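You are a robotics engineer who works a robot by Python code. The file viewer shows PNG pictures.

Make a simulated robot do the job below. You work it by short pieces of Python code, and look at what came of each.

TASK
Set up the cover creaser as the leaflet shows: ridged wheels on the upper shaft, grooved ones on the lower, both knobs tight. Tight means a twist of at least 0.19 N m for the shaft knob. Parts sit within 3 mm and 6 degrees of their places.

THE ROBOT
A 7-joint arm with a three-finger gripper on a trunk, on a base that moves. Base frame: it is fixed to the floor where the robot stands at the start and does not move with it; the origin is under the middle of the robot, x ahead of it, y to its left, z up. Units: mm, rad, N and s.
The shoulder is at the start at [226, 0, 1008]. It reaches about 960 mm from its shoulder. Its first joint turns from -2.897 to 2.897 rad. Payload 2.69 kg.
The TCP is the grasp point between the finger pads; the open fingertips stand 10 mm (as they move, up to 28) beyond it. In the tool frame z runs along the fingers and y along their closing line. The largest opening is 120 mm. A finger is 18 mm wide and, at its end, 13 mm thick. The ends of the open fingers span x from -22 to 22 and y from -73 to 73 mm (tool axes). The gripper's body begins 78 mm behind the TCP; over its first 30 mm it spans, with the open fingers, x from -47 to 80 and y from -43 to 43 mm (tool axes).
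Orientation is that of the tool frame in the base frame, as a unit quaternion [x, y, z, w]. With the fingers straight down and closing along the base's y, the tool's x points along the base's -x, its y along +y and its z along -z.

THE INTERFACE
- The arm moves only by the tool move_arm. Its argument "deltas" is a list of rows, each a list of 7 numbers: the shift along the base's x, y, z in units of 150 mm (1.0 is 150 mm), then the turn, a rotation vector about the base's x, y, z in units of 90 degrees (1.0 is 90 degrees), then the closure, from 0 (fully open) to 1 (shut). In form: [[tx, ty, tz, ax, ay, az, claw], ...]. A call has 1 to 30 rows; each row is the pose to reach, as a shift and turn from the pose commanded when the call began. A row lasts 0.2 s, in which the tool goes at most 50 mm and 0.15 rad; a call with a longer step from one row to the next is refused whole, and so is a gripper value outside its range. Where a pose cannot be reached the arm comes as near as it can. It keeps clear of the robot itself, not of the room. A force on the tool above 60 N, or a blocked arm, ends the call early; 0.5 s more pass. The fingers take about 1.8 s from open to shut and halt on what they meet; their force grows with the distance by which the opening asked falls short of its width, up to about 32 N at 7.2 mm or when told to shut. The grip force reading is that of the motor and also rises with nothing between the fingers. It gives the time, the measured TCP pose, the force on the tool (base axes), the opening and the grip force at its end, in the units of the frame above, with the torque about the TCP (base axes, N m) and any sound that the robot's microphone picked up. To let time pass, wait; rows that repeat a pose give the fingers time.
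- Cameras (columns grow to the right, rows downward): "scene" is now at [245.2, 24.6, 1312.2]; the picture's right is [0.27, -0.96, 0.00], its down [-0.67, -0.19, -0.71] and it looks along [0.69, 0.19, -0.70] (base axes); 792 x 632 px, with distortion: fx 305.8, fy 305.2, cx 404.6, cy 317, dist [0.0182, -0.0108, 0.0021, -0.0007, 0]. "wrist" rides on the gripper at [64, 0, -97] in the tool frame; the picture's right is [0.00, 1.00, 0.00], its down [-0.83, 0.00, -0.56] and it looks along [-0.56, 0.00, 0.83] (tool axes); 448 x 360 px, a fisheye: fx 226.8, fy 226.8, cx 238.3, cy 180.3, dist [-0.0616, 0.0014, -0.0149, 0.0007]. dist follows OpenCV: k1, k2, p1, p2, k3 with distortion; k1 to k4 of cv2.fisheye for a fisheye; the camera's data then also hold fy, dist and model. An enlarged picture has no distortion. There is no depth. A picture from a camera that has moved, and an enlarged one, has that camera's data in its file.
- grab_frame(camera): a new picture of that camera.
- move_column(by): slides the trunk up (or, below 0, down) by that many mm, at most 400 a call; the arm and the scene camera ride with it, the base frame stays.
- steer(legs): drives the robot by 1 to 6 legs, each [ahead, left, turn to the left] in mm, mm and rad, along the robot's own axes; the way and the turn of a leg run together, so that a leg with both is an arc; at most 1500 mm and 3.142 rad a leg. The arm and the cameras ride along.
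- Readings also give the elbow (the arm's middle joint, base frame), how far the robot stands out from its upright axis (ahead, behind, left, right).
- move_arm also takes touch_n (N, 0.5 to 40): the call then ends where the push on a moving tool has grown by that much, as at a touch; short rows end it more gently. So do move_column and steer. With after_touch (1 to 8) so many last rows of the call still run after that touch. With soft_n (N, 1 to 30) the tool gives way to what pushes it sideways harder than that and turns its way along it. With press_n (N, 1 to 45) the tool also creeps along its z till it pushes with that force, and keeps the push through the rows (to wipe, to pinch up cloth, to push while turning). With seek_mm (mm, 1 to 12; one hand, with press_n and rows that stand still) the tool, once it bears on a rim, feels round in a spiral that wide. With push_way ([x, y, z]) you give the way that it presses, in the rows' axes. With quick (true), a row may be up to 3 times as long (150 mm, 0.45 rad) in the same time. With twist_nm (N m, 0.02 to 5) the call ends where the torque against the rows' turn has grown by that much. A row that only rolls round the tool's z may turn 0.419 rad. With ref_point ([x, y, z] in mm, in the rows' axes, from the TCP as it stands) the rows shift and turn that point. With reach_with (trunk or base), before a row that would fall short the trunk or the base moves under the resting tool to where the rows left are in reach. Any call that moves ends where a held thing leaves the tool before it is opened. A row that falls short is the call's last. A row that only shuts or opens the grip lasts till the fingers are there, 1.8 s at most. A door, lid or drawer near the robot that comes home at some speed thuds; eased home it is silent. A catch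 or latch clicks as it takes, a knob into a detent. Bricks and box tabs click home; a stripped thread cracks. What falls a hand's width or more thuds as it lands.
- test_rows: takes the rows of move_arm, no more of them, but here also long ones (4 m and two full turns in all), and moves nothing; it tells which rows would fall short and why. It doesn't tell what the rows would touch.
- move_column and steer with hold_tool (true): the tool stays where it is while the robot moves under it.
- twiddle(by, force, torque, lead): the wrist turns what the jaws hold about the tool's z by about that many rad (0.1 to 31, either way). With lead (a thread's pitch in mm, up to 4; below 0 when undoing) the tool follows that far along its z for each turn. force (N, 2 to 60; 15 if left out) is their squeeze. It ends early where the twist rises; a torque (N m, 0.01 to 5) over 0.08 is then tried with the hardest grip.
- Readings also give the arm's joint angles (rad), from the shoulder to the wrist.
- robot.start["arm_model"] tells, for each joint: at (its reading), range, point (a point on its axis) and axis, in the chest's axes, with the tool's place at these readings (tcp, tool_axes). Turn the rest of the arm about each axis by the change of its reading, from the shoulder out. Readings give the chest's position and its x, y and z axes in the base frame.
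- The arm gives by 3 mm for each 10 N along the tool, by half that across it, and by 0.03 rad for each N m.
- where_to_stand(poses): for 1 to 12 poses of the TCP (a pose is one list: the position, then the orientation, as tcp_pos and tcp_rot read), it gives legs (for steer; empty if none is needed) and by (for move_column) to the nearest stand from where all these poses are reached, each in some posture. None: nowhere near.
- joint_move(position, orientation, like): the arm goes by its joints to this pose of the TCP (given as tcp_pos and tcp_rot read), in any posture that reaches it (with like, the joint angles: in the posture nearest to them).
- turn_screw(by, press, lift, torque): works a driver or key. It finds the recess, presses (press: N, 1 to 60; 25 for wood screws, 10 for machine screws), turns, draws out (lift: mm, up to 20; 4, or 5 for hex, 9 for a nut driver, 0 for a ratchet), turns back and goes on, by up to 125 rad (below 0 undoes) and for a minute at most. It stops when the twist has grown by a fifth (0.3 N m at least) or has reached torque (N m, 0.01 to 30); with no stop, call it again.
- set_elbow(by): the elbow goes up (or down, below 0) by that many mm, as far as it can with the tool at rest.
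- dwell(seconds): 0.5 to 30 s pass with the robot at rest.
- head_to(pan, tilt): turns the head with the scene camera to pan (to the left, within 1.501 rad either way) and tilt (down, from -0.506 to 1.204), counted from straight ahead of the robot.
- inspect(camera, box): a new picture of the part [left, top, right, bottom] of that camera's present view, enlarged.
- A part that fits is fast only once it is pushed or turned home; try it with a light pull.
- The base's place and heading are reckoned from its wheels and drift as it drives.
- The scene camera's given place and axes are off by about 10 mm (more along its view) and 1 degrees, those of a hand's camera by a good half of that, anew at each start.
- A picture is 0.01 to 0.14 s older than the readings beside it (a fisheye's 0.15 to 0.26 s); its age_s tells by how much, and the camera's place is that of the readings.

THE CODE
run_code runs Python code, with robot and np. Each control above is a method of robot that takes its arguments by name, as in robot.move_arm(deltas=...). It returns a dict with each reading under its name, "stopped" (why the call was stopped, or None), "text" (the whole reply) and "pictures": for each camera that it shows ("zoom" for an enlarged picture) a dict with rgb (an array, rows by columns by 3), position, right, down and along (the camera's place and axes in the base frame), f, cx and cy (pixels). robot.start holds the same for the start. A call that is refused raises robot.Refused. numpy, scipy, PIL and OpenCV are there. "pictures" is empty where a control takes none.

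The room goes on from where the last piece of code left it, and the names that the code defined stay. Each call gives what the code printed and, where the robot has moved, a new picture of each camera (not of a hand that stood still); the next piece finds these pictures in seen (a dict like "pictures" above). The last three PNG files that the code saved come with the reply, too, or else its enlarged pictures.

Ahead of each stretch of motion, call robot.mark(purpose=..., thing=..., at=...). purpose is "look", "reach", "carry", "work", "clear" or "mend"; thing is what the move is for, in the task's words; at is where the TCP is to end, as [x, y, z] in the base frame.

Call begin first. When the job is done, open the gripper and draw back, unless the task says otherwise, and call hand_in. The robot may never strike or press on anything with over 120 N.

Request:
begin()

```text
The code runs in /workdir/runs/start0.
time: 0.0
tcp_pos: [618.9, -174.0, 999.3]
tcp_rot: [0.0, 1.0, 0.001, 0.001]
ft_force: [-0.4, 0.3, -0.2]
ft_torque: [0.02, 0.03, -0.01]
width: 119.9
finger_force: 0.0
joint angles: [1.391, 1.822, -1.148, 1.861, 1.95, -1.885, 0.585]
elbow: [318.0, -334.8, 1115.0]
trunk travel left (down, up): [-585.0, 28.0]
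robot x, y, heading: [-0.1, 2.6, -0.001]
stands out: [670.0, 306.0, 306.0, 404.0]
chest position: [126.2, -0.4, 1008.6]
chest axes: [[1.0, 0.0, 0.0], [0.0, 1.0, 0.0], [0.0, 0.0, 1.0]]
head pan, tilt: [0.269, 0.775]
at 0 s; pictures: scene, wrist
```

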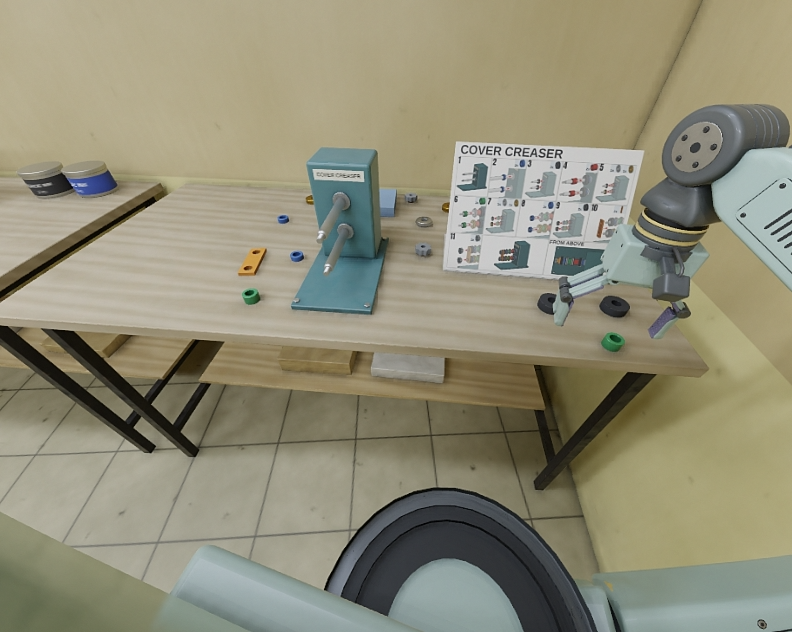

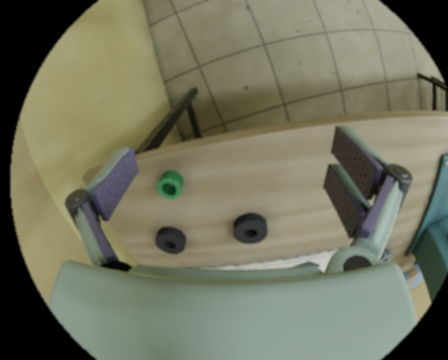

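```python
from PIL import Image
import cv2
print(robot.start.keys())
print({k:v for k,v in robot.start['pictures']['scene'].items() if k!='rgb'})
print({k:v for k,v in robot.start['pictures']['wrist'].items() if k!='rgb'})
print(robot.start['arm_model'])
r=robot.inspect(camera='scene', box=[440,135,650,285])
print(r['text'])
print({k:v for k,v in r['pictures']['zoom'].items() if k!='rgb'}, r['pictures']['zoom']['rgb'].shape)
```

```text
dict_keys(['stopped', 'text', 'time', 'tcp_pos', 'tcp_rot', 'ft_force', 'ft_torque', 'width', 'finger_force', 'joint angles', 'elbow', 'trunk travel left (down, up)', 'robot x, y, heading', 'stands out', 'chest position', 'chest axes', 'head pan, tilt', 'pictures', 'arm_model'])
{'position': array([ 245.2,   24.6, 1312.2]), 'right': array([ 0.2653, -0.9642,  0.    ]), 'down': array([-0.6747, -0.1857, -0.7143]), 'along': array([ 0.6887,  0.1895, -0.6998]), 'f': 305.8, 'cx': 404.6, 'cy': 317.0, 'fy': 305.2, 'dist': array([ 0.0182, -0.0108,  0.0021, -0.0007,  0.    ]), 'model': 'radial', 'age_s': 0.03}
{'position': array([ 555.1, -173.7, 1097.8]), 'right': array([-4.1e-03,  1.0e+00,  3.0e-04]), 'down': array([0.8323, 0.0032, 0.5544]), 'along': array([ 0.5544,  0.0026, -0.8323]), 'f': 226.8, 'cx': 238.3, 'cy': 180.3, 'fy': 226.8, 'dist': array([-0.0616,  0.0014, -0.0149,  0.0007]), 'model': 'fisheye', 'age_s': 0.22}
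{'at': [1.39138, 1.82265, -1.14912, 1.86035, 1.94971, -1.88443, 0.58381], 'range': [[-2.86234, 2.86234], [-1.15192, 2.16421], [-2.56563, 2.56563], [0.03491, 2.56563], [-2.86234, 2.86234], [-2.00713, 2.00713], [-3.00197, 3.00197]], 'point': [[100.0, 0.0, 100.0], [100.0, 0.0, 0.0], [118.7, -102.9, 26.9], [193.2, -333.8, 103.7], [299.4, -302.9, 151.7], [493.6, -174.6, 227.2], [493.7, -174.6, 157.2]], 'axis': [[0.0, 0.0, -1.0], [-0.984, -0.1784, 0.0], [0.1728, -0.9529, 0.2492], [-0.4432, 0.1507, 0.8836], [0.7936, 0.5243, 0.3087], [0.5512, -0.8344, 0.0001], [0.0001, 0.0, -1.0]], 'slides': [False, False, False, False, False, False, False], 'tcp': [493.7, -174.6, -8.2], 'tool_axes': [[-1.0, 0.0, -0.0001], [0.0, 1.0, 0.0], [0.0001, 0.0, -1.0]]}
3.78 times; it has an f, cx and cy of its own
{'position': array([ 245.2,   24.6, 1312.2]), 'right': array([ 0.2653, -0.9642,  0.    ]), 'down': array([-0.6747, -0.1857, -0.7143]), 'along': array([ 0.6887,  0.1895, -0.6998]), 'f': 1157.4, 'cx': -134.2, 'cy': 721.9, 'age_s': 0.03} (632, 792, 3)
at 0 s; pictures: 002_zoom.png
```

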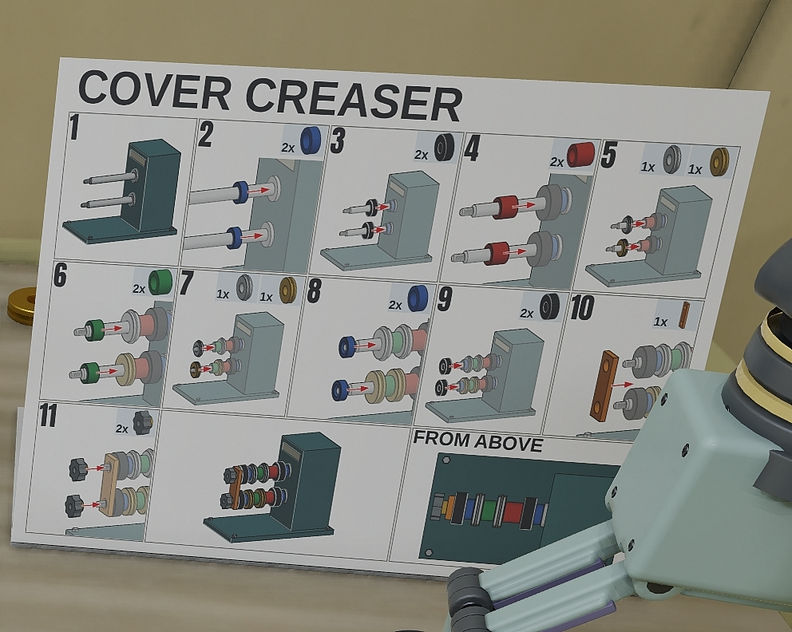

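```python
def zoom(box,cam='scene',name=None):
    r=robot.inspect(camera=cam, box=box)
    p=r['pictures']['zoom']
    if name: Image.fromarray(p['rgb']).save(name)
    return p
z1=zoom([450,150,550,230],name='a.png')
z2=zoom([545,155,645,235],name='b.png')
z3=zoom([440,200,545,283],name='c.png')
```

```text
at 0 s; pictures: a.png, b.png, c.png
```

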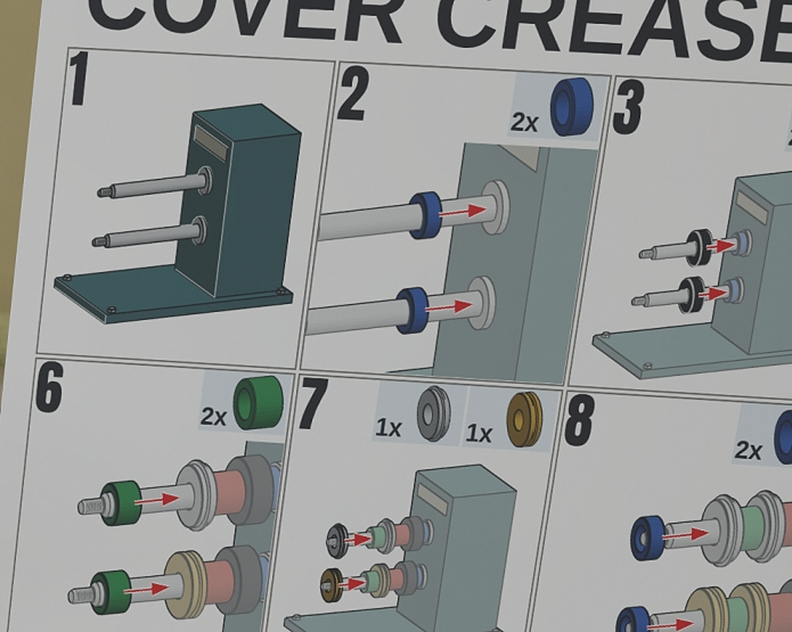

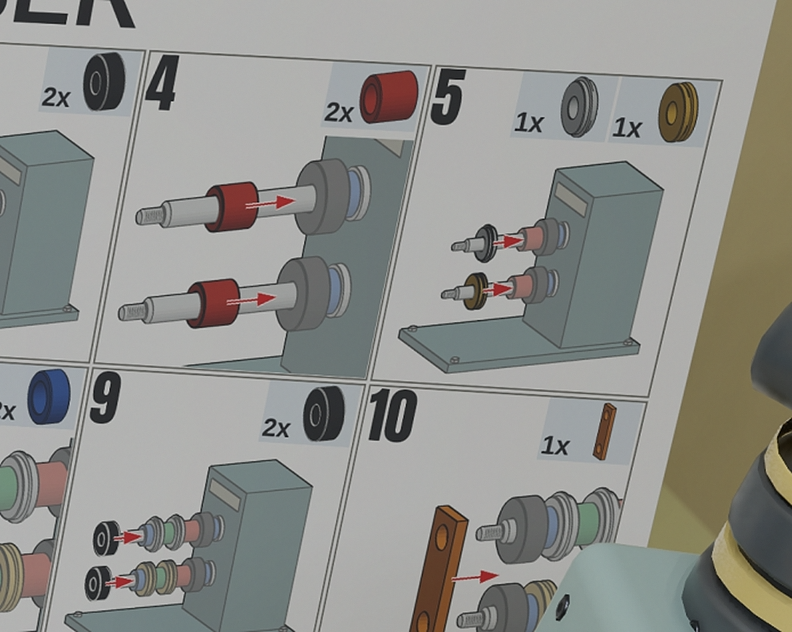

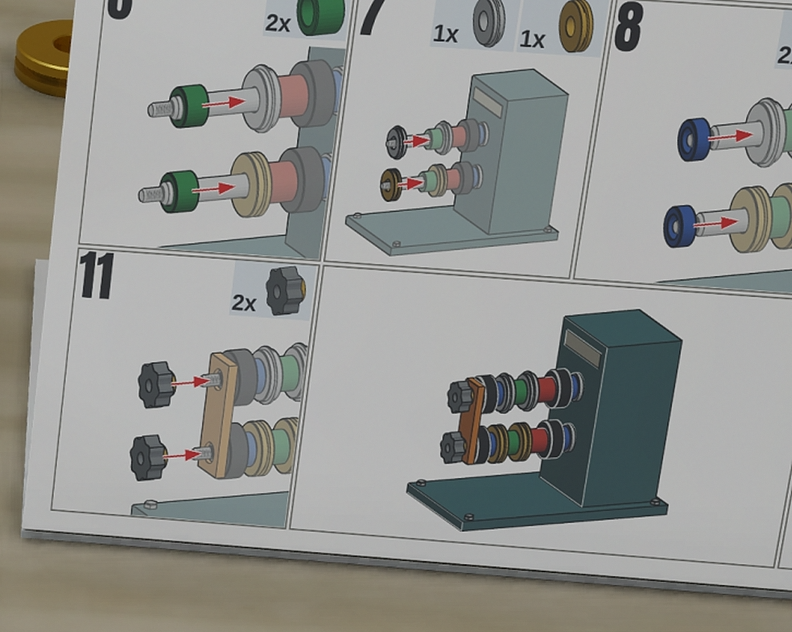

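```python
z4=zoom([220,140,470,330],name='a.png')
z5=zoom([355,170,475,270],name='b.png')
z6=zoom([220,185,350,315],name='c.png')
```

```text
at 0 s; pictures: a.png, b.png, c.png
```

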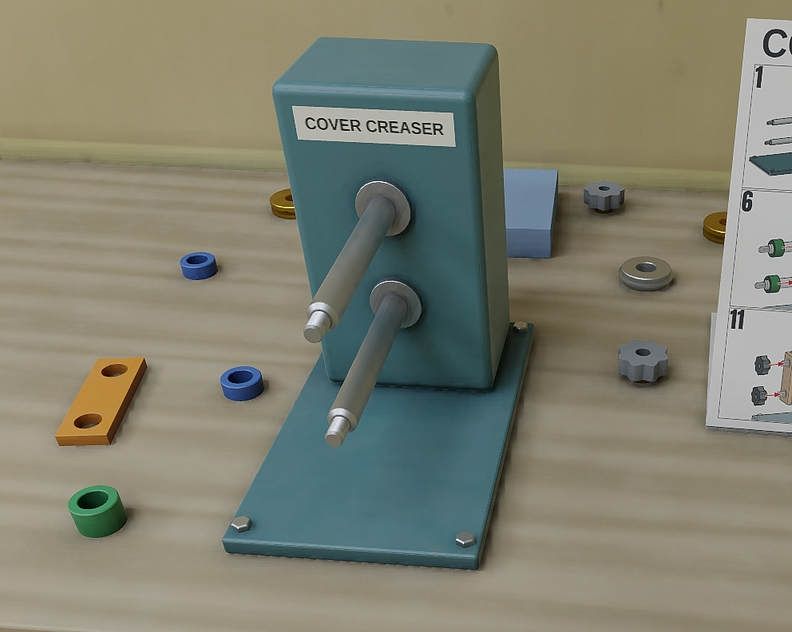

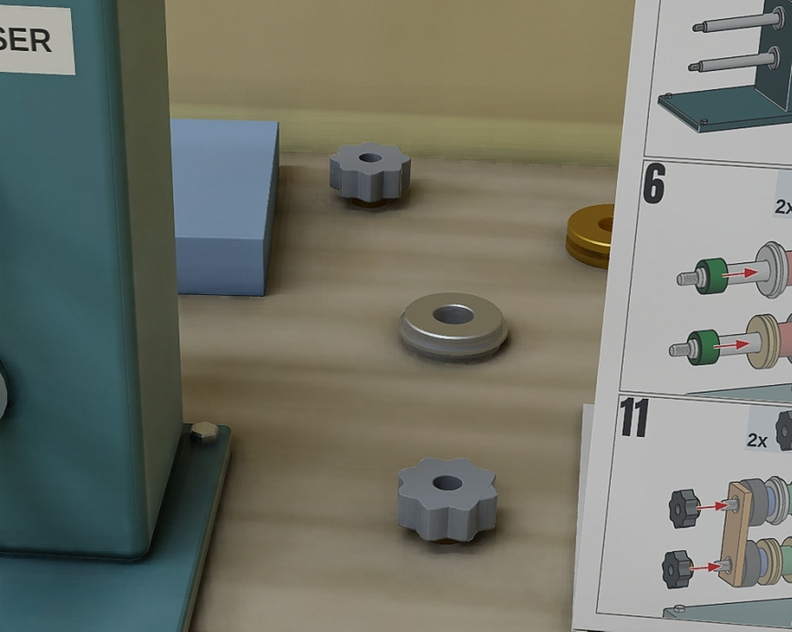

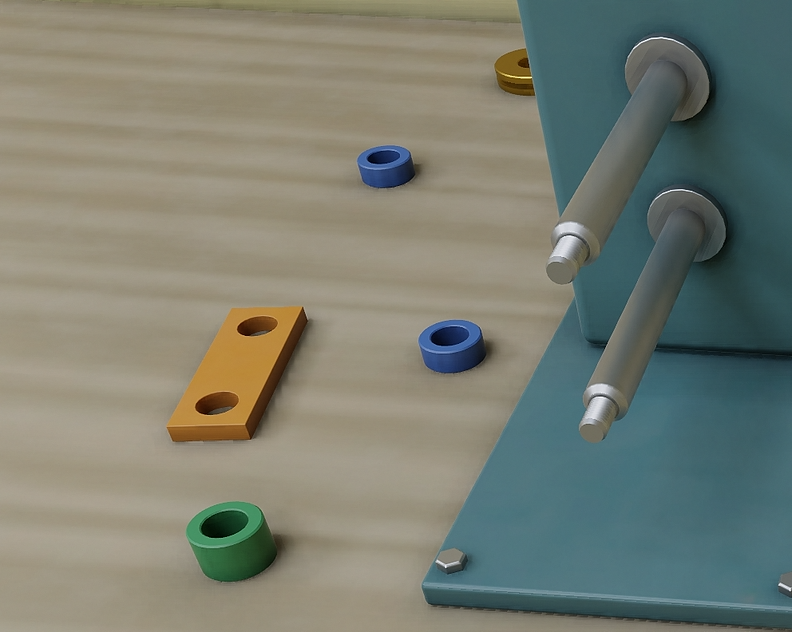

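```python
z7=zoom([520,230,720,380],name='a.png')
z8=zoom([190,320,560,450],name='b.png')
z9=zoom([0,130,260,340],name='c.png')
```

```text
at 0 s; pictures: a.png, b.png, c.png
```

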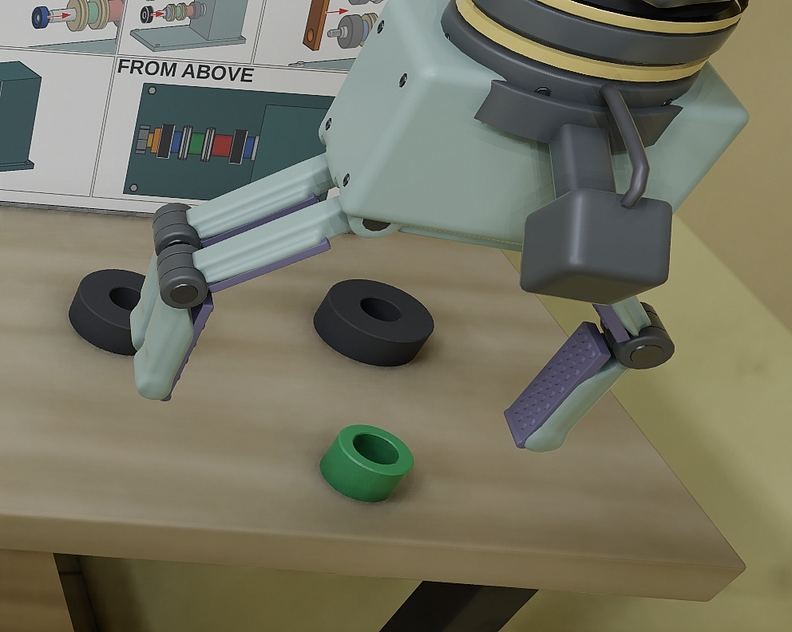

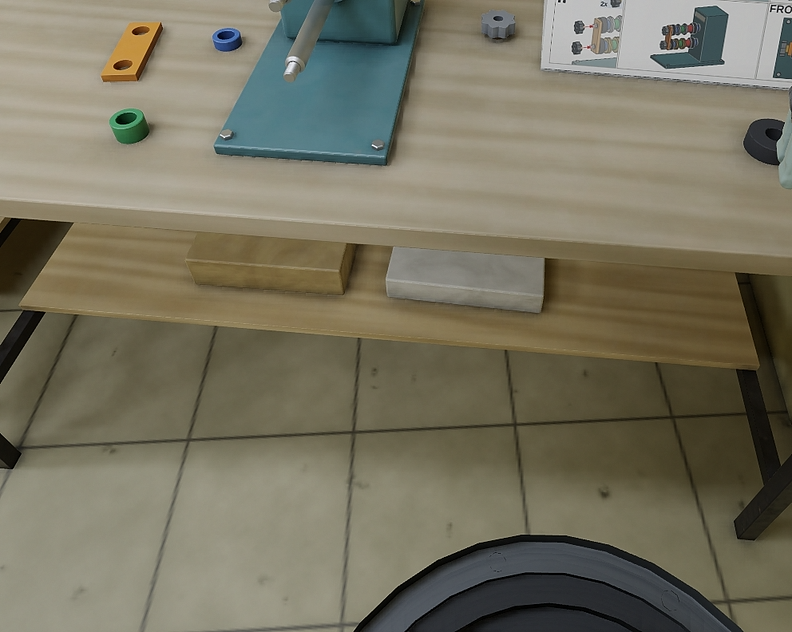

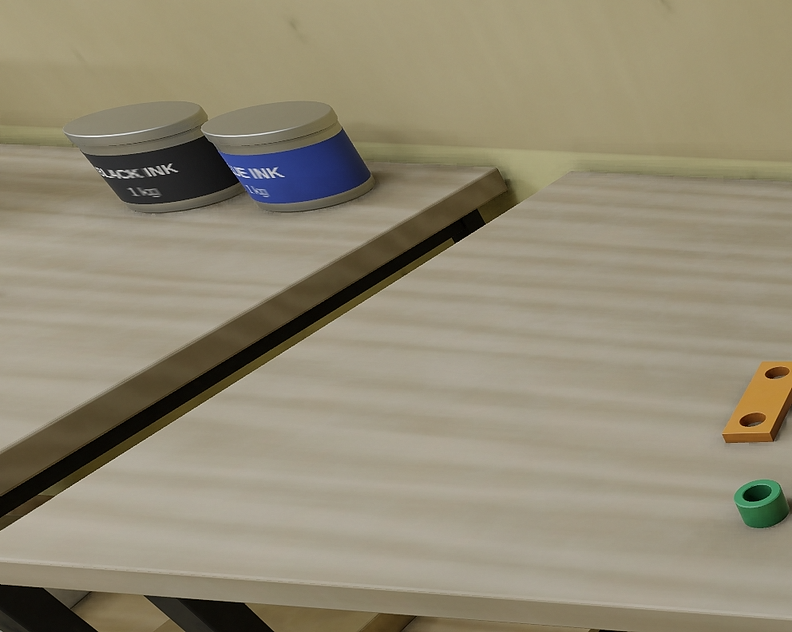

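```python
from scipy.spatial.transform import Rotation as Rot
np.set_printoptions(precision=3,suppress=True,linewidth=150)
def camR(p): return np.array([p['right'],p['down'],p['along']]).T
def ray(p,u,v):
    fx=p['f']; fy=p.get('fy',fx)
    K=np.array([[fx,0,p['cx']],[0,fy,p['cy']],[0,0,1.]])
    pt=np.array([[[u,v]]],float)
    m=p.get('model')
    if m=='fisheye': x,y=cv2.fisheye.undistortPoints(pt,K,np.array(p['dist'],float))[0,0]
    elif m=='radial': x,y=cv2.undistortPoints(pt,K,np.array(p['dist'],float))[0,0]
    else: x,y=(u-p['cx'])/fx,(v-p['cy'])/fy
    d=camR(p)@np.array([x,y,1.]); return np.array(p['position'],float),d/np.linalg.norm(d)
def proj(p,X):
    X=np.atleast_2d(np.array(X,float))
    c=(X-np.array(p['position']))@camR(p)
    fx=p['f']; fy=p.get('fy',fx)
    K=np.array([[fx,0,p['cx']],[0,fy,p['cy']],[0,0,1.]])
    m=p.get('model')
    if m=='fisheye':
        r=np.hypot(c[:,0],c[:,1]); th=np.arctan2(r,c[:,2]); k=p['dist']
        td=th*(1+k[0]*th**2+k[1]*th**4+k[2]*th**6+k[3]*th**8)
        s=td/np.maximum(r,1e-9)
        return np.stack([fx*c[:,0]*s+p['cx'],fy*c[:,1]*s+p['cy']],1)
    elif m=='radial':
        return cv2.projectPoints(c,np.zeros(3),np.zeros(3),K,np.array(p['dist'],float))[0][:,0]
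    return np.stack([fx*c[:,0]/c[:,2]+p['cx'],fy*c[:,1]/c[:,2]+p['cy']],1)
def onz(p,u,v,z):
    o,d=ray(p,u,v); return o+d*(z-o[2])/d[2]
def tri(rays):
    A=np.zeros((3,3));b=np.zeros(3)
    for o,d in rays:
        M=np.eye(3)-np.outer(d,d);A+=M;b+=M@o
    X=np.linalg.solve(A,b)
    return X,[float(np.linalg.norm(np.cross(X-o,d))) for o,d in rays]
S0=robot.start['pictures']['scene'];W0=robot.start['pictures']['wrist']
wz=zoom([120,140,300,280],cam='wrist',name='a.png')
print({k:v for k,v in wz.items() if k!='rgb'})
print(tri([ray(z7,375,448),ray(W0,170.5,185)]))
print(tri([ray(z7,381,309),ray(W0,170.5,242)]))
print(tri([ray(z7,125,296),ray(W0,251,231)]))
```

```text
{'position': array([ 555.1, -173.7, 1097.8]), 'right': array([-0.004,  1.   ,  0.   ]), 'down': array([0.832, 0.003, 0.554]), 'along': array([ 0.554,  0.003, -0.832]), 'f': 468.8, 'cx': 304.7, 'cy': 142.9, 'age_s': 0.22}
(array([ 694.832, -243.911,  901.561]), [4.157994989310209, 4.15799498931018])
(array([ 804.369, -268.803,  893.94 ]), [5.030610787445198, 5.030610787445046])
(array([ 805.54 , -151.245,  870.533]), [7.809215231447993, 7.8092152314480785])
at 0 s; pictures: a.png
```

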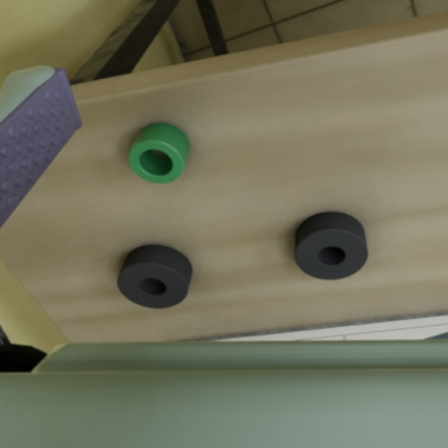

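```python
for zt in (820,850,880):
    print('z',zt)
    for n,(p,u,v) in dict(tabFL=(z9,-20,555),tabFR=(z7,745,567),tabBL=(z9,573,171),tabF1=(z8,0,198),tabF2=(z8,790,256),tabB=(z5,500,160),
        baseFL=(z4,224,553),baseFR=(z4,478,569),baseBR=(z4,533,335),green1=(z4,98,520),blue1=(z4,241,388),blue2=(z4,198,270),plate=(z4,102,402),
        knob1=(z4,643,375),silver=(z4,646,278),knob2=(z4,604,208),brass1=(z4,722,235),brass2=(z4,288,210),leafL=(S0,444,270),green2=(z7,364,472),blk1=(z7,372,333),blk2=(z7,118,320),boxFR=(z4,551,257)).items():
        print('  ',n,onz(p,u,v,zt))
# floor check
print(onz(z8,354,433,0),onz(z8,515,424,0),onz(z8,190,440,0), onz(z8,750,538,0),onz(z8,10,465,0))
```

```text
z 820
   tabFL [ 482.892 1096.448  820.   ]
   tabFR [ 749.862 -453.698  820.   ]
   tabBL [1252.149 1232.191  820.   ]
   tabF1 [566.317 600.061 820.   ]
   tabF2 [ 701.619 -174.372  820.   ]
   tabB [1408.013  236.387  820.   ]
   baseFL [683.634 421.968 820.   ]
   baseFR [717.467 234.543 820.   ]
   baseBR [1039.937  294.336  820.   ]
   green1 [691.195 534.717 820.   ]
   blue1 [882.734 520.607 820.   ]
   blue2 [1071.87   678.748  820.   ]
   plate [830.25  628.049 820.   ]
   knob1 [999.635 175.877 820.   ]
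   silver [1181.257  214.231  820.   ]
   knob2 [1335.97   300.044  820.   ]
   brass1 [1302.543  153.963  820.   ]
   brass2 [1232.124  656.796  820.   ]
   leafL [935.32  102.926 820.   ]
   green2 [ 767.174 -284.232  820.   ]
   blk1 [ 886.863 -310.525  820.   ]
   blk2 [ 858.882 -165.533  820.   ]
   boxFR [1200.292  324.437  820.   ]
z 850
   tabFL [ 468.404 1031.118  850.   ]
   tabFR [ 719.103 -424.545  850.   ]
   tabBL [1190.775 1158.588  850.   ]
   tabF1 [546.745 564.986 850.   ]
   tabF2 [ 673.8   -162.244  850.   ]
   tabB [1337.139  223.478  850.   ]
   baseFL [656.911 397.748 850.   ]
   baseFR [688.682 221.747 850.   ]
   baseBR [991.497 277.895 850.   ]
   green1 [664.012 503.625 850.   ]
   blue1 [843.875 490.375 850.   ]
   blue2 [1021.484  638.877  850.   ]
   plate [794.591 591.268 850.   ]
   knob1 [953.651 166.656 850.   ]
   silver [1124.204  202.672  850.   ]
   knob2 [1269.487  283.256  850.   ]
   brass1 [1238.097  146.079  850.   ]
   brass2 [1171.97   618.263  850.   ]
   leafL [893.257  98.152 850.   ]
   green2 [ 735.359 -265.408  850.   ]
   blk1 [ 847.753 -290.099  850.   ]
   blk2 [ 821.477 -153.945  850.   ]
   boxFR [1142.078  306.161  850.   ]
z 880
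   tabFL [453.917 965.788 880.   ]
   tabFR [ 688.343 -395.392  880.   ]
   tabBL [1129.4   1084.984  880.   ]
   tabF1 [527.172 529.911 880.   ]
   tabF2 [ 645.981 -150.117  880.   ]
   tabB [1266.264  210.57   880.   ]
   baseFL [630.188 373.528 880.   ]
   baseFR [659.897 208.951 880.   ]
   baseBR [943.057 261.455 880.   ]
   green1 [636.828 472.532 880.   ]
   blue1 [805.017 460.143 880.   ]
   blue2 [971.097 599.006 880.   ]
   plate [758.932 554.488 880.   ]
   knob1 [907.668 157.436 880.   ]
   silver [1067.15   191.114  880.   ]
   knob2 [1203.004  266.467  880.   ]
   brass1 [1173.651  138.194  880.   ]
   brass2 [1111.816  579.73   880.   ]
   leafL [851.193  93.378 880.   ]
   green2 [ 703.545 -246.585  880.   ]
   blk1 [ 808.643 -269.673  880.   ]
   blk2 [ 784.073 -142.356  880.   ]
   boxFR [1083.865  287.886  880.   ]
[748.734 382.126   0.   ] [853.531  71.711   0.   ] [647.984 694.449   0.   ] [ 758.595 -383.144    0.   ] [ 510.899 1006.929    0.   ]
at 0 s; pictures: none, as the robot has not moved
```

```python
zt=850
A=onz(z8,0,198,zt);B=onz(z8,790,256,zt);print(np.degrees(np.arctan2(B[0]-A[0],A[1]-B[1])))
A=onz(z4,224,553,zt);B=onz(z4,478,569,zt);C=onz(z4,533,335,zt)
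print(np.degrees(np.arctan2(B[0]-A[0],A[1]-B[1])),np.degrees(np.arctan2(C[1]-B[1],C[0]-B[0])))
yaw=np.radians(10.2);U=np.array([np.cos(yaw),np.sin(yaw),0]);V=np.array([-np.sin(yaw),np.cos(yaw),0]);Z=np.array([0,0,1.])
T=np.array([U,V,Z])
def onpl(p,u,v,n,c):
    o,d=ray(p,u,v); return o+d*(c-o@n)/(d@n)
vm=((A+B)/2)@V;print(vm)
zs=zoom([300,180,400,290],name='a.png')
for n,(u,v) in dict(tipU=(561,270),tipL=(592,430),shU=(575,240),shL=(605,401),rootU=(667,77),rootL=(686,224)).items():
    print(n,T@onpl(z6,u,v,V,vm))
for n,(u,v) in dict(a=(327,381),b=(492,390)).items(): print(n,T@onz(z4,u,v,zt+12))
uf=(T@onz(z4,492,390,zt+12))[0]
for n,(u,v) in dict(topL=(274,86),topR=(474,92),rootU=(383,207),rootL=(396,304)).items(): print(n,T@onpl(z4,u,v,U,uf))
ul=(T@onz(z3,22,537,zt))
print('leaf',ul)
zl=zoom([440,135,650,285])
print(T@onz(zl,12,542,zt),T@onz(zl,440,575,zt))
print(T@onpl(zl,61,58,V,ul[1]))
tl=onpl(zl,61,58,V,ul[1]); print(T@onz(zl,770,92,tl[2]))
```

```text
9.910215295340263
10.232412864970573 10.504577870139814
185.71007753494598
tipU [ 739.555  185.71  1013.223]
tipL [735.415 185.71  940.363]
shU [ 759.785  185.71  1014.746]
shL [755.944 185.71  940.599]
rootU [ 912.498  185.71  1013.998]
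rootL [908.049 185.71  940.827]
a [916.514 256.291 862.   ]
b [915.739 117.418 862.   ]
topL [ 915.739  248.644 1092.451]
topR [ 915.739  113.985 1092.628]
rootU [ 915.739  186.516 1012.778]
rootL [915.739 187.529 936.189]
leaf [893.419 -58.814 850.   ]
[898.123 -59.577 850.   ] [ 886.587 -339.049  850.   ]
[ 910.293  -58.814 1141.047]
[ 884.651 -392.864 1141.047]
at 0 s; pictures: a.png
```

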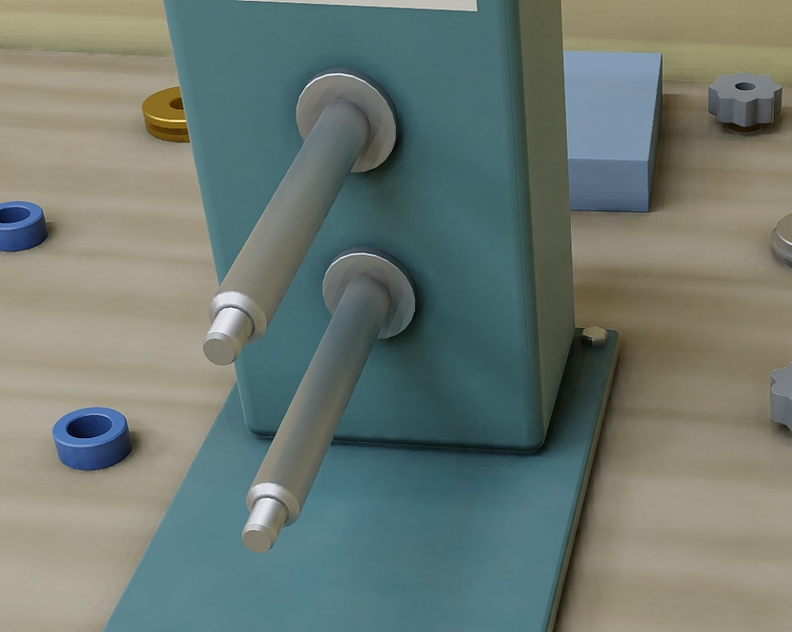

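```python
from scipy.optimize import least_squares
AM=robot.start['arm_model']
q0=np.array(AM['at']);QR=np.array(AM['range']);PP=np.array(AM['point']);AX=np.array(AM['axis']);AX/=np.linalg.norm(AX,axis=1)[:,None]
tcp0=np.array(AM['tcp']);TA=np.array(AM['tool_axes']).T
def rodr(a,t):
    K=np.array([[0,-a[2],a[1]],[a[2],0,-a[0]],[-a[1],a[0],0]]);return np.eye(3)+np.sin(t)*K+(1-np.cos(t))*K@K
def fk(q,full=False):
    R=np.eye(3);t=np.zeros(3);pts=[];axs=[]
    for i in range(7):
        pts.append(R@PP[i]+t);axs.append(R@AX[i])
        Ri=rodr(AX[i],q[i]-q0[i]);t=R@(PP[i]-Ri@PP[i])+t;R=R@Ri
    p=R@tcp0+t
    if full: return p,R@TA,np.array(pts),np.array(axs)
    return p,R@TA
def jac(q):
    p,R,pts,axs=fk(q,True)
    return p,R,np.vstack([np.cross(axs,p-pts).T,200*axs.T]),pts
def ik(p,R,qs,it=100,pref=None):
    q=np.array(qs,float)
    for k in range(it):
        pc,Rc,J,pts=jac(q)
        e=np.r_[p-pc,200*Rot.from_matrix(R@Rc.T).as_rotvec()]
        Ji=J.T@np.linalg.inv(J@J.T+25*np.eye(6))
        dq=Ji@e
        if pref is not None and k<it-15: dq+=(np.eye(7)-Ji@J)@(0.2*(pref-q))
        m=np.abs(dq).max()
        if m>0.3:dq*=0.3/m
        q=np.clip(q+dq,QR[:,0],QR[:,1])
        if np.linalg.norm(e)<0.05 and pref is None:break
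    return q,np.linalg.norm(e)
print(fk(np.zeros(7),True))
def Rz(a): return rodr(np.array([0,0,1.]),a)
def Rdown(a):  # tool x along heading a
    x=np.array([np.cos(a),np.sin(a),0]);z=np.array([0,0,-1.]);return np.array([x,np.cross(z,x),z]).T
def Rfwd(a,roll=0): # tool z along heading a, camera up
    z=np.array([np.cos(a),np.sin(a),0]);x=np.array([0,0,1.]);return np.array([x,np.cross(z,x),z]).T@Rz(roll)
def quat(R): return Rot.from_matrix(R).as_quat().tolist()
def W(u,v,z): return u*U+v*V+z*Z
def tochest(stand,p,R):
    # stand: shoulder u,v, heading rel table, chest z
    su,sv,h,cz=stand; Rb=Rz(yaw+h); c=W(su,sv,cz)-Rb@np.array([100,0,0])
    return Rb.T@(p-c),Rb.T@R,c,Rb
def show(stand,p,R,qs,pref=None):
    pc,Rc,c,Rb=tochest(stand,p,R);q,e=ik(pc,Rc,qs,pref=pref)
    pts=fk(q,True)[2];print(' q',q,'e%.1f'%e,'elbow uvz',T@(c+Rb@pts[3]),'chest',pts[3]);return q
for stand in [(470,620,-0.6,1030),(480,560,-0.3,1030),(450,520,0,1030),(300,350,0,1030)]:
    print(stand)
    qa=show(stand,W(917,333,880),Rdown(yaw+np.pi/2),q0)
    qa=show(stand,W(917,333,880),Rdown(yaw),qa)
    qb=show(stand,W(1118,448,880),Rdown(yaw),qa)
    qc=show(stand,W(690,186,1013),Rfwd(yaw),qa)
    qc=show(stand,W(690,186,940),Rfwd(yaw),qc)
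    qc=show(stand,W(815,186,940),Rfwd(yaw),qc)
print(robot.where_to_stand(poses=[list(W(917,333,880))+quat(Rdown(yaw)),list(W(1118,448,880))+quat(Rdown(yaw)),list(W(690,186,940))+quat(Rfwd(yaw))])['text'])
```

```text
(array([  99.947,   -0.037, -955.422]), array([[-1.,  0., -0.],
       [ 0.,  1.,  0.],
       [ 0.,  0., -1.]]), array([[ 100.   ,    0.   ,  100.   ],
       [ 100.   ,    0.   ,    0.   ],
       [  99.989,    0.043, -107.989],
       [ 135.195,    0.009, -360.029],
       [  99.938,    0.013, -475.329],
       [  99.906,    0.009, -720.022],
       [  99.978,   -0.04 , -790.022]]), array([[ 0.,  0., -1.],
       [-0., -1.,  0.],
       [ 0.,  0., -1.],
       [ 0., -1., -0.],
       [ 0., -0., -1.],
       [-0., -1.,  0.],
       [-0.,  0., -1.]]))
(470, 620, -0.6, 1030)
 q [ 0.815  1.829 -1.589  1.66   1.826 -1.53   1.808] e0.0 elbow uvz [ 558.944  281.418 1121.182] chest [ 364.586 -229.222   91.182]
 q [ 0.678  2.164 -2.098  1.675  2.336 -1.101  3.002] e67.7 elbow uvz [ 588.088  333.507 1216.655] chest [ 359.228 -169.775  186.655]
 q [-0.105  2.107 -2.566  0.929  2.66  -1.282  3.002] e27.7 elbow uvz [ 764.861  482.844 1188.454] chest [420.803  53.291 158.454]
 q [ 2.007  1.22  -1.396  2.048  2.502 -0.69   2.067] e0.0 elbow uvz [194.932 416.794 912.069] chest [ -12.284 -323.028 -117.931]
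 q [ 2.047  1.094 -1.515  2.017  2.442 -0.73   1.943] e0.0 elbow uvz [204.342 436.728 866.598] chest [ -15.773 -301.263 -163.402]
 q [ 1.739  1.149 -1.533  1.971  2.35  -0.453  2.023] e0.0 elbow uvz [266.771 358.805 883.924] chest [  79.749 -330.325 -146.076]
(480, 560, -0.3, 1030)
 q [ 1.104  1.83  -1.554  1.812  1.827 -1.525  1.975] e0.0 elbow uvz [ 572.461  222.832 1122.908] chest [ 287.971 -294.785   92.908]
 q [ 0.961  2.164 -2.088  1.854  2.403 -0.988  3.002] e116.6 elbow uvz [ 603.063  275.788 1216.928] chest [ 301.557 -235.15   186.928]
 q [ 0.131  2.164 -2.566  1.097  2.712 -1.194  3.002] e61.8 elbow uvz [ 774.188  445.821 1206.858] chest [414.791 -22.141 176.858]
 q [ 2.449  1.222 -1.45   2.246  2.482 -0.627  2.112] e0.0 elbow uvz [179.429 397.59  911.077] chest [-139.151 -243.981 -118.923]
 q [ 2.504  1.097 -1.608  2.213  2.409 -0.675  1.977] e0.0 elbow uvz [189.929 420.83  864.611] chest [-135.987 -218.676 -165.389]
 q [ 2.147  1.186 -1.634  2.174  2.282 -0.333  2.1  ] e0.0 elbow uvz [246.862 319.848 892.754] chest [ -51.756 -298.323 -137.246]
(450, 520, 0, 1030)
 q [ 1.284  1.813 -1.55   1.771  1.812 -1.543  2.057] e0.0 elbow uvz [ 582.596  194.897 1117.115] chest [ 232.596 -325.103   87.115]
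 q [ 1.083  2.164 -2.207  1.84   2.529 -0.938  3.002] e152.4 elbow uvz [ 620.388  259.283 1214.004] chest [ 270.388 -260.717  184.004]
 q [ 0.323  2.122 -2.566  0.935  2.705 -1.265  3.002] e70.0 elbow uvz [ 761.648  436.036 1193.365] chest [411.648 -83.964 163.365]
 q [ 2.743  1.276 -1.506  2.376  2.438 -0.468  2.163] e0.0 elbow uvz [145.517 353.556 927.778] chest [-204.483 -166.444 -102.222]
 q [ 2.801  1.14  -1.687  2.34   2.357 -0.522  2.016] e0.0 elbow uvz [154.929 378.287 876.007] chest [-195.071 -141.713 -153.993]
 q [ 2.378  1.29  -1.716  2.265  2.237 -0.125  2.171] e0.0 elbow uvz [225.146 256.679 925.284] chest [-124.854 -263.321 -104.716]
(300, 350, 0, 1030)
 q [ 0.662  1.814 -1.671  1.262  1.833 -1.551  2.156] e0.0 elbow uvz [ 597.909  162.474 1113.351] chest [ 397.909 -187.526   83.351]
 q [ 0.31   2.164 -2.566  1.334  2.817 -1.059  3.002] e144.8 elbow uvz [ 605.803  272.103 1206.858] chest [405.803 -77.897 176.858]
 q [-0.093  1.73  -2.566  0.134  2.615 -1.581  2.976] e128.1 elbow uvz [ 656.82   402.541 1057.948] chest [456.82   52.541  27.948]
 q [ 2.097  2.164 -1.798  2.566  2.422  0.791  2.541] e85.1 elbow uvz [ 177.578   70.82  1224.769] chest [ -22.422 -279.18   194.769]
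 q [ 1.923  1.979 -2.117  2.566  2.261  0.901  2.391] e51.2 elbow uvz [ 211.866   22.585 1156.075] chest [  11.866 -327.415  126.075]
 q [ 1.563  1.911 -2.038  2.37   2.535  0.904  2.319] e0.0 elbow uvz [ 334.311    5.559 1135.102] chest [ 134.311 -344.441  105.102]
legs: [[300.0, 525.0, 0.0]]
by: 0.0
at 0 s; pictures: scene, wrist
```

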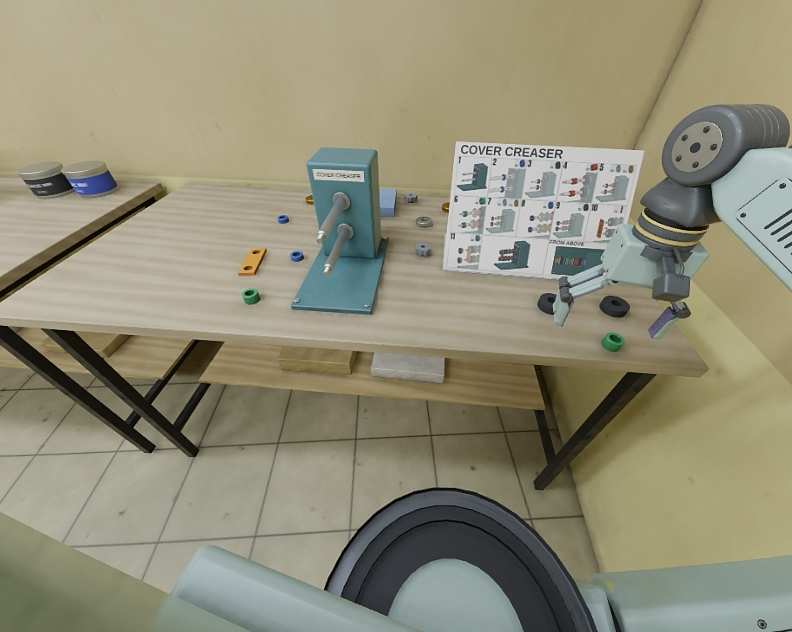

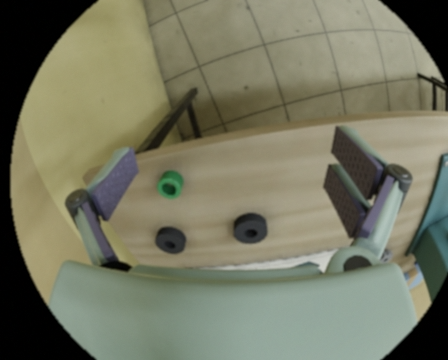

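```python
zw=zoom([530,90,792,350],name='a.png')
st=robot.start
def Rq(q): return Rot.from_quat(q).as_matrix()
c=np.array(st['chest position']);p,R,pts,axs=fk(np.array(st['joint angles']),True)
print(p+c,st['tcp_pos'])
im=zw['rgb'].copy()
def dot(im,uv,col=(255,0,0),r=2):
    for a in np.atleast_2d(uv):
        if np.all(np.isfinite(a)) and abs(a).max()<1e4: cv2.circle(im,(int(round(a[0]*16)),int(round(a[1]*16))),int(r*16),col,-1,cv2.LINE_AA,4)
wc=pts[5]+c
for s in range(-80,81,20): dot(im,proj(zw,wc+axs[5]*s),(255,0,0) if s else (0,0,255))
for s in range(-80,81,20): dot(im,proj(zw,wc+Z*s),(0,255,0))
tp=np.array(st['tcp_pos']);Rt=Rq(st['tcp_rot'])
for x in (-22,22,-9,9):
    for y in (-73,-60,60,73):
        if (abs(x)==22)==(y>0): dot(im,proj(zw,tp+Rt@[x,y,10]),(255,255,0))
for x in (-47,47):
    for y in (-43,43): dot(im,proj(zw,tp+Rt@[x,y,-78]),(255,0,255))
dot(im,proj(zw,tp+Rt@[64,0,-97]),(0,255,255))
Image.fromarray(im).save('a.png')
```

```text
[ 619.772 -174.614 1000.554] [618.9, -174.0, 999.3]
at 0 s; pictures: a.png
```

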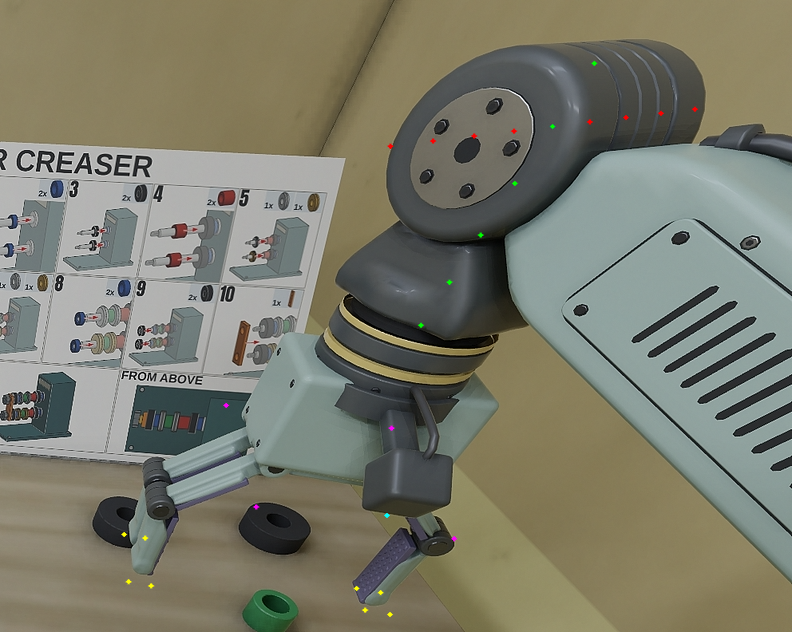

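```python
from scipy.spatial.transform import Slerp
class St: pass
G=St();G.r=robot.start;G.p=np.array(st['tcp_pos'],float);G.R=Rq(st['tcp_rot']);G.claw=0.0;G.log=[];G.stand=0
def brief(r):
    print('t',r['time'],'stop:',r['stopped'],'tcp',r['tcp_pos'],'uvz',T@np.array(r['tcp_pos']),'F',r['ft_force'],'Tq',r['ft_torque'],'w',r['width'],'ff',r['finger_force'])
    print('   q',r['joint angles'],'elbow',T@np.array(r['elbow']),'base',r['robot x, y, heading'],'chest z',r['chest position'][2])
    for l in r['text'].split('\n'):
        k=l.split(':')[0]
        if k not in ('time','tcp_pos','tcp_rot','ft_force','ft_torque','width','finger_force','joint angles','elbow','trunk travel left (down, up)','robot x, y, heading','stands out','chest position','chest axes','head pan, tilt'): print('   >',l)
def sync(r):
    G.r=r;G.p=np.array(r['tcp_pos'],float);G.R=Rq(r['tcp_rot'])
def cl(w): return float(np.clip(1-w/120,0,1))
def path(wps,step=42,astep=0.125,blend=40,ease=True,p0=None,R0=None,c0=None):
    # wps: list of (p,R,claw); None keeps the last
    P=[G.p if p0 is None else p0];Rs=[G.R if R0 is None else R0];C=[G.claw if c0 is None else c0]
    for p,R,c in wps:
        P.append(P[-1] if p is None else np.array(p,float));Rs.append(Rs[-1] if R is None else R);C.append(C[-1] if c is None else c)
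    cost=[max(np.linalg.norm(P[i+1]-P[i])/step,Rot.from_matrix(Rs[i+1]@Rs[i].T).magnitude()/astep,1e-3) for i in range(len(wps))]
    s=np.r_[0,np.cumsum(cost)];P=np.array(P);sl=Slerp(s,Rot.from_matrix(np.array(Rs)))
    def pos(t):
        for i in range(1,len(s)-1):
            b=min(blend/step,cost[i-1]/2,cost[i]/2)
            if b>1e-3 and abs(t-s[i])<b:
                a=(t-s[i]+b)/(2*b);A=lin(s[i]-b);B=lin(s[i]+b)
                return (1-a)**2*A+2*a*(1-a)*P[i]+a*a*B
        return lin(t)
    def lin(t): return np.array([np.interp(t,s,P[:,k]) for k in range(3)])
    L=s[-1]
    n=max(1,int(np.ceil(L+(1.2 if ease and L>1 else 0))))
    w=np.ones(n)
    if ease and n>=3: w[0]=0.5;w[-1]=0.35
    ts=np.minimum(np.cumsum(w)/w.sum()*L,L)
    return [(pos(t),sl(t).as_matrix(),float(np.interp(t,s,C))) for t in ts]
def torows(ps,p0=None,R0=None):
    p0=G.p if p0 is None else p0;R0=G.R if R0 is None else R0
    return [[*map(float,(p-p0)/150),*map(float,Rot.from_matrix(R@R0.T).as_rotvec()/(np.pi/2)),c] for p,R,c in ps]
def run(ps,quiet=False,**kw):
    while ps:
        part,ps=ps[:30],ps[30:]
        r=robot.move_arm(deltas=torows(part),**kw)
        G.r=r
        pe,Re,ce=part[-1]
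        if r['stopped'] or kw.get('soft_n') or kw.get('press_n') or np.linalg.norm(np.array(r['tcp_pos'])-pe)>6:
            sync(r);G.claw=ce
            if r['stopped']: break
        else: G.p,G.R,G.claw=pe,Re,ce
    if not quiet: brief(r)
    return r
def go(wps,step=42,astep=0.125,blend=40,ease=True,**kw): return run(path(wps,step,astep,blend,ease),**kw)
def test(wps,**kw):
    ps=path(wps,**kw)
    if len(ps)>30: ps=[ps[i] for i in np.linspace(0,len(ps)-1,30).astype(int)]
    print(robot.test_rows(deltas=torows(ps))['text'])
def snap(cam,tag=''):
    r=robot.grab_frame(camera=cam);p=dict(r['pictures'][cam]);p.update(cam=cam,tag=tag,stand=G.stand,rd=G.r);G.log.append(p);return p
def zm(cam,box,name=None,tag=''):
    p=dict(zoom(box,cam,name));p.update(cam=cam,tag=tag,stand=G.stand,rd=G.r);G.log.append(p);return p
def mark(purpose,thing,at): robot.mark(purpose=purpose,thing=thing,at=[float(x) for x in at])
wp=[([640,60,1065],Rdown(np.radians(124)),cl(70))]
test(wp)
mark('reach','blue spacer',W(917,333,880))
r=go(wp)
print(r.keys())
```

```text
every row is in reach
t 2.5 stop: None tcp [639.7, 60.5, 1067.2] uvz [ 640.304  -53.737 1067.2  ] F [0.2, 0.1, -0.9] Tq [-0.04, -0.02, 0.0] w 70.0 ff 0.0
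   q [0.897, 2.061, -1.15, 1.766, 2.154, -1.838, 2.039] elbow [ 396.09 -298.56 1189.6 ] base [-0.1, 2.6, -0.001] chest z 1006.6
   > joints allow a turn about the tool's z of: [1.047, -5.061]
dict_keys(['stopped', 'text', 'time', 'tcp_pos', 'tcp_rot', 'ft_force', 'ft_torque', 'width', 'finger_force', 'joint angles', 'elbow', "joints allow a turn about the tool's z of", 'trunk travel left (down, up)', 'robot x, y, heading', 'stands out', 'chest position', 'chest axes', 'head pan, tilt', 'pictures'])
at 2 s; pictures: scene, wrist
```

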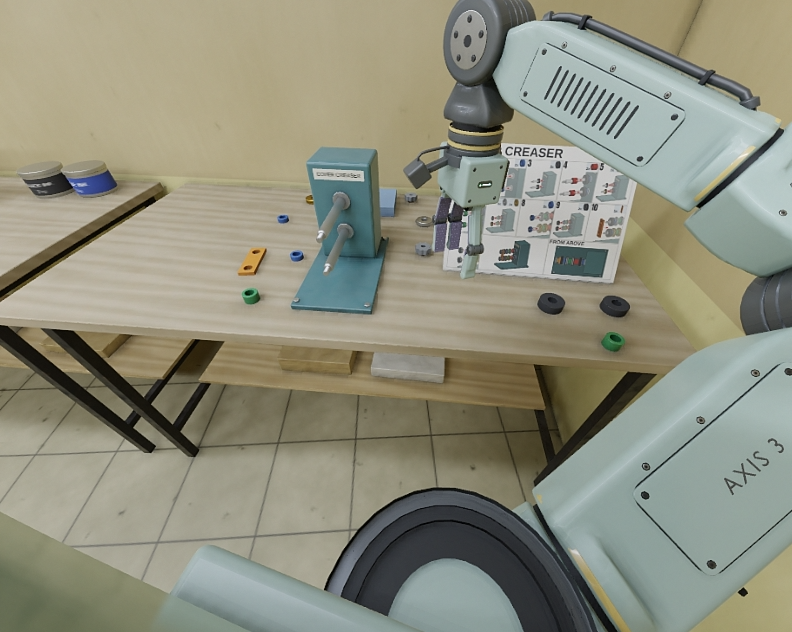

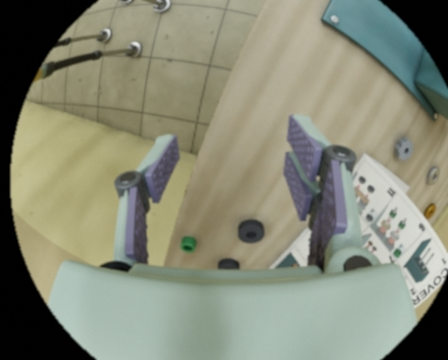

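```python
S1=snap('scene');W1=snap('wrist')
za=zm('scene',[545,235,625,285],'a.png')
w1a=zm('wrist',[165,195,285,280],'b.png')
w1b=zm('wrist',[320,0,448,230],'c.png')
```

```text
at 2 s; pictures: a.png, b.png, c.png
```

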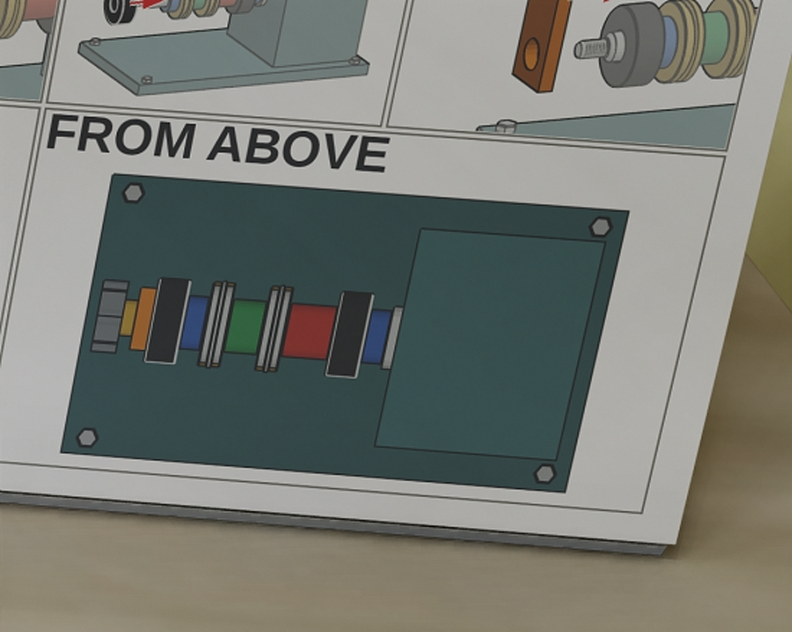

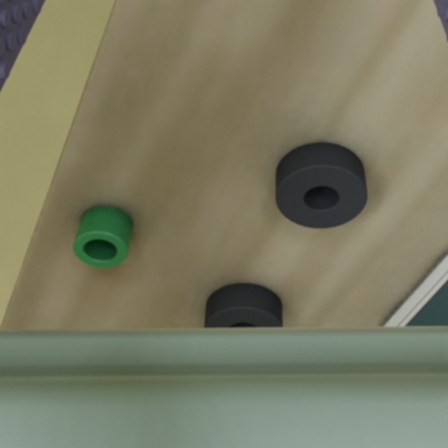

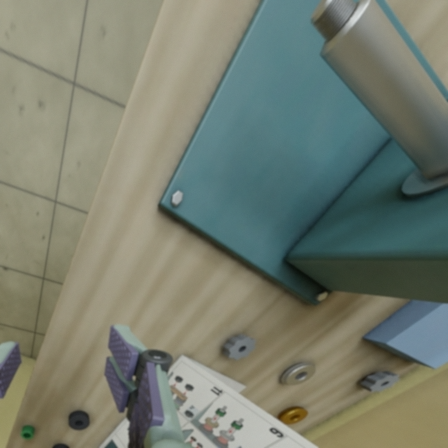

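```python
for p in (z4,z5,z6,z7,z8,z9,zs,zw,S0): p.update(cam='scene',stand=0)
for p in (wz,W0): p.update(cam='wrist',stand=0)
zb=zm('scene',[525,280,635,360],'a.png')
w1c=zm('wrist',[385,125,448,225],'b.png')
w1d=zm('wrist',[305,0,365,50],'c.png')
print(tri([ray(wz,155,163),ray(w1a,100,249)]))
print(tri([ray(wz,332,255),ray(w1a,321.5,196)]))
print(tri([ray(w1b,177,198),ray(z4,464,538)]))
print(tri([ray(w1b,236,349),ray(z5,447,483)]))
print(tri([ray(w1b,297,376),ray(z5,453,315)]))
print(tri([ray(w1b,378,385),ray(z5,369,158)]))
```

```text
(array([ 727.302, -266.106,  858.988]), [2.071768755991991, 2.071768755991852])
(array([ 814.641, -152.188,  855.545]), [0.8676119343101906, 0.8676119343102018])
(array([667.123, 222.316, 898.798]), [2.9193211694937125, 2.9193211694936667])
(array([866.883, 156.575, 924.785]), [6.164383474490428, 6.164383474490377])
(array([983.407, 182.61 , 932.005]), [7.6930185653230865, 7.693018565322917])
(array([ 716.154,  145.107, 1110.793]), [1.615516386068193, 1.615516386068636])
at 2 s; pictures: a.png, b.png, c.png
```

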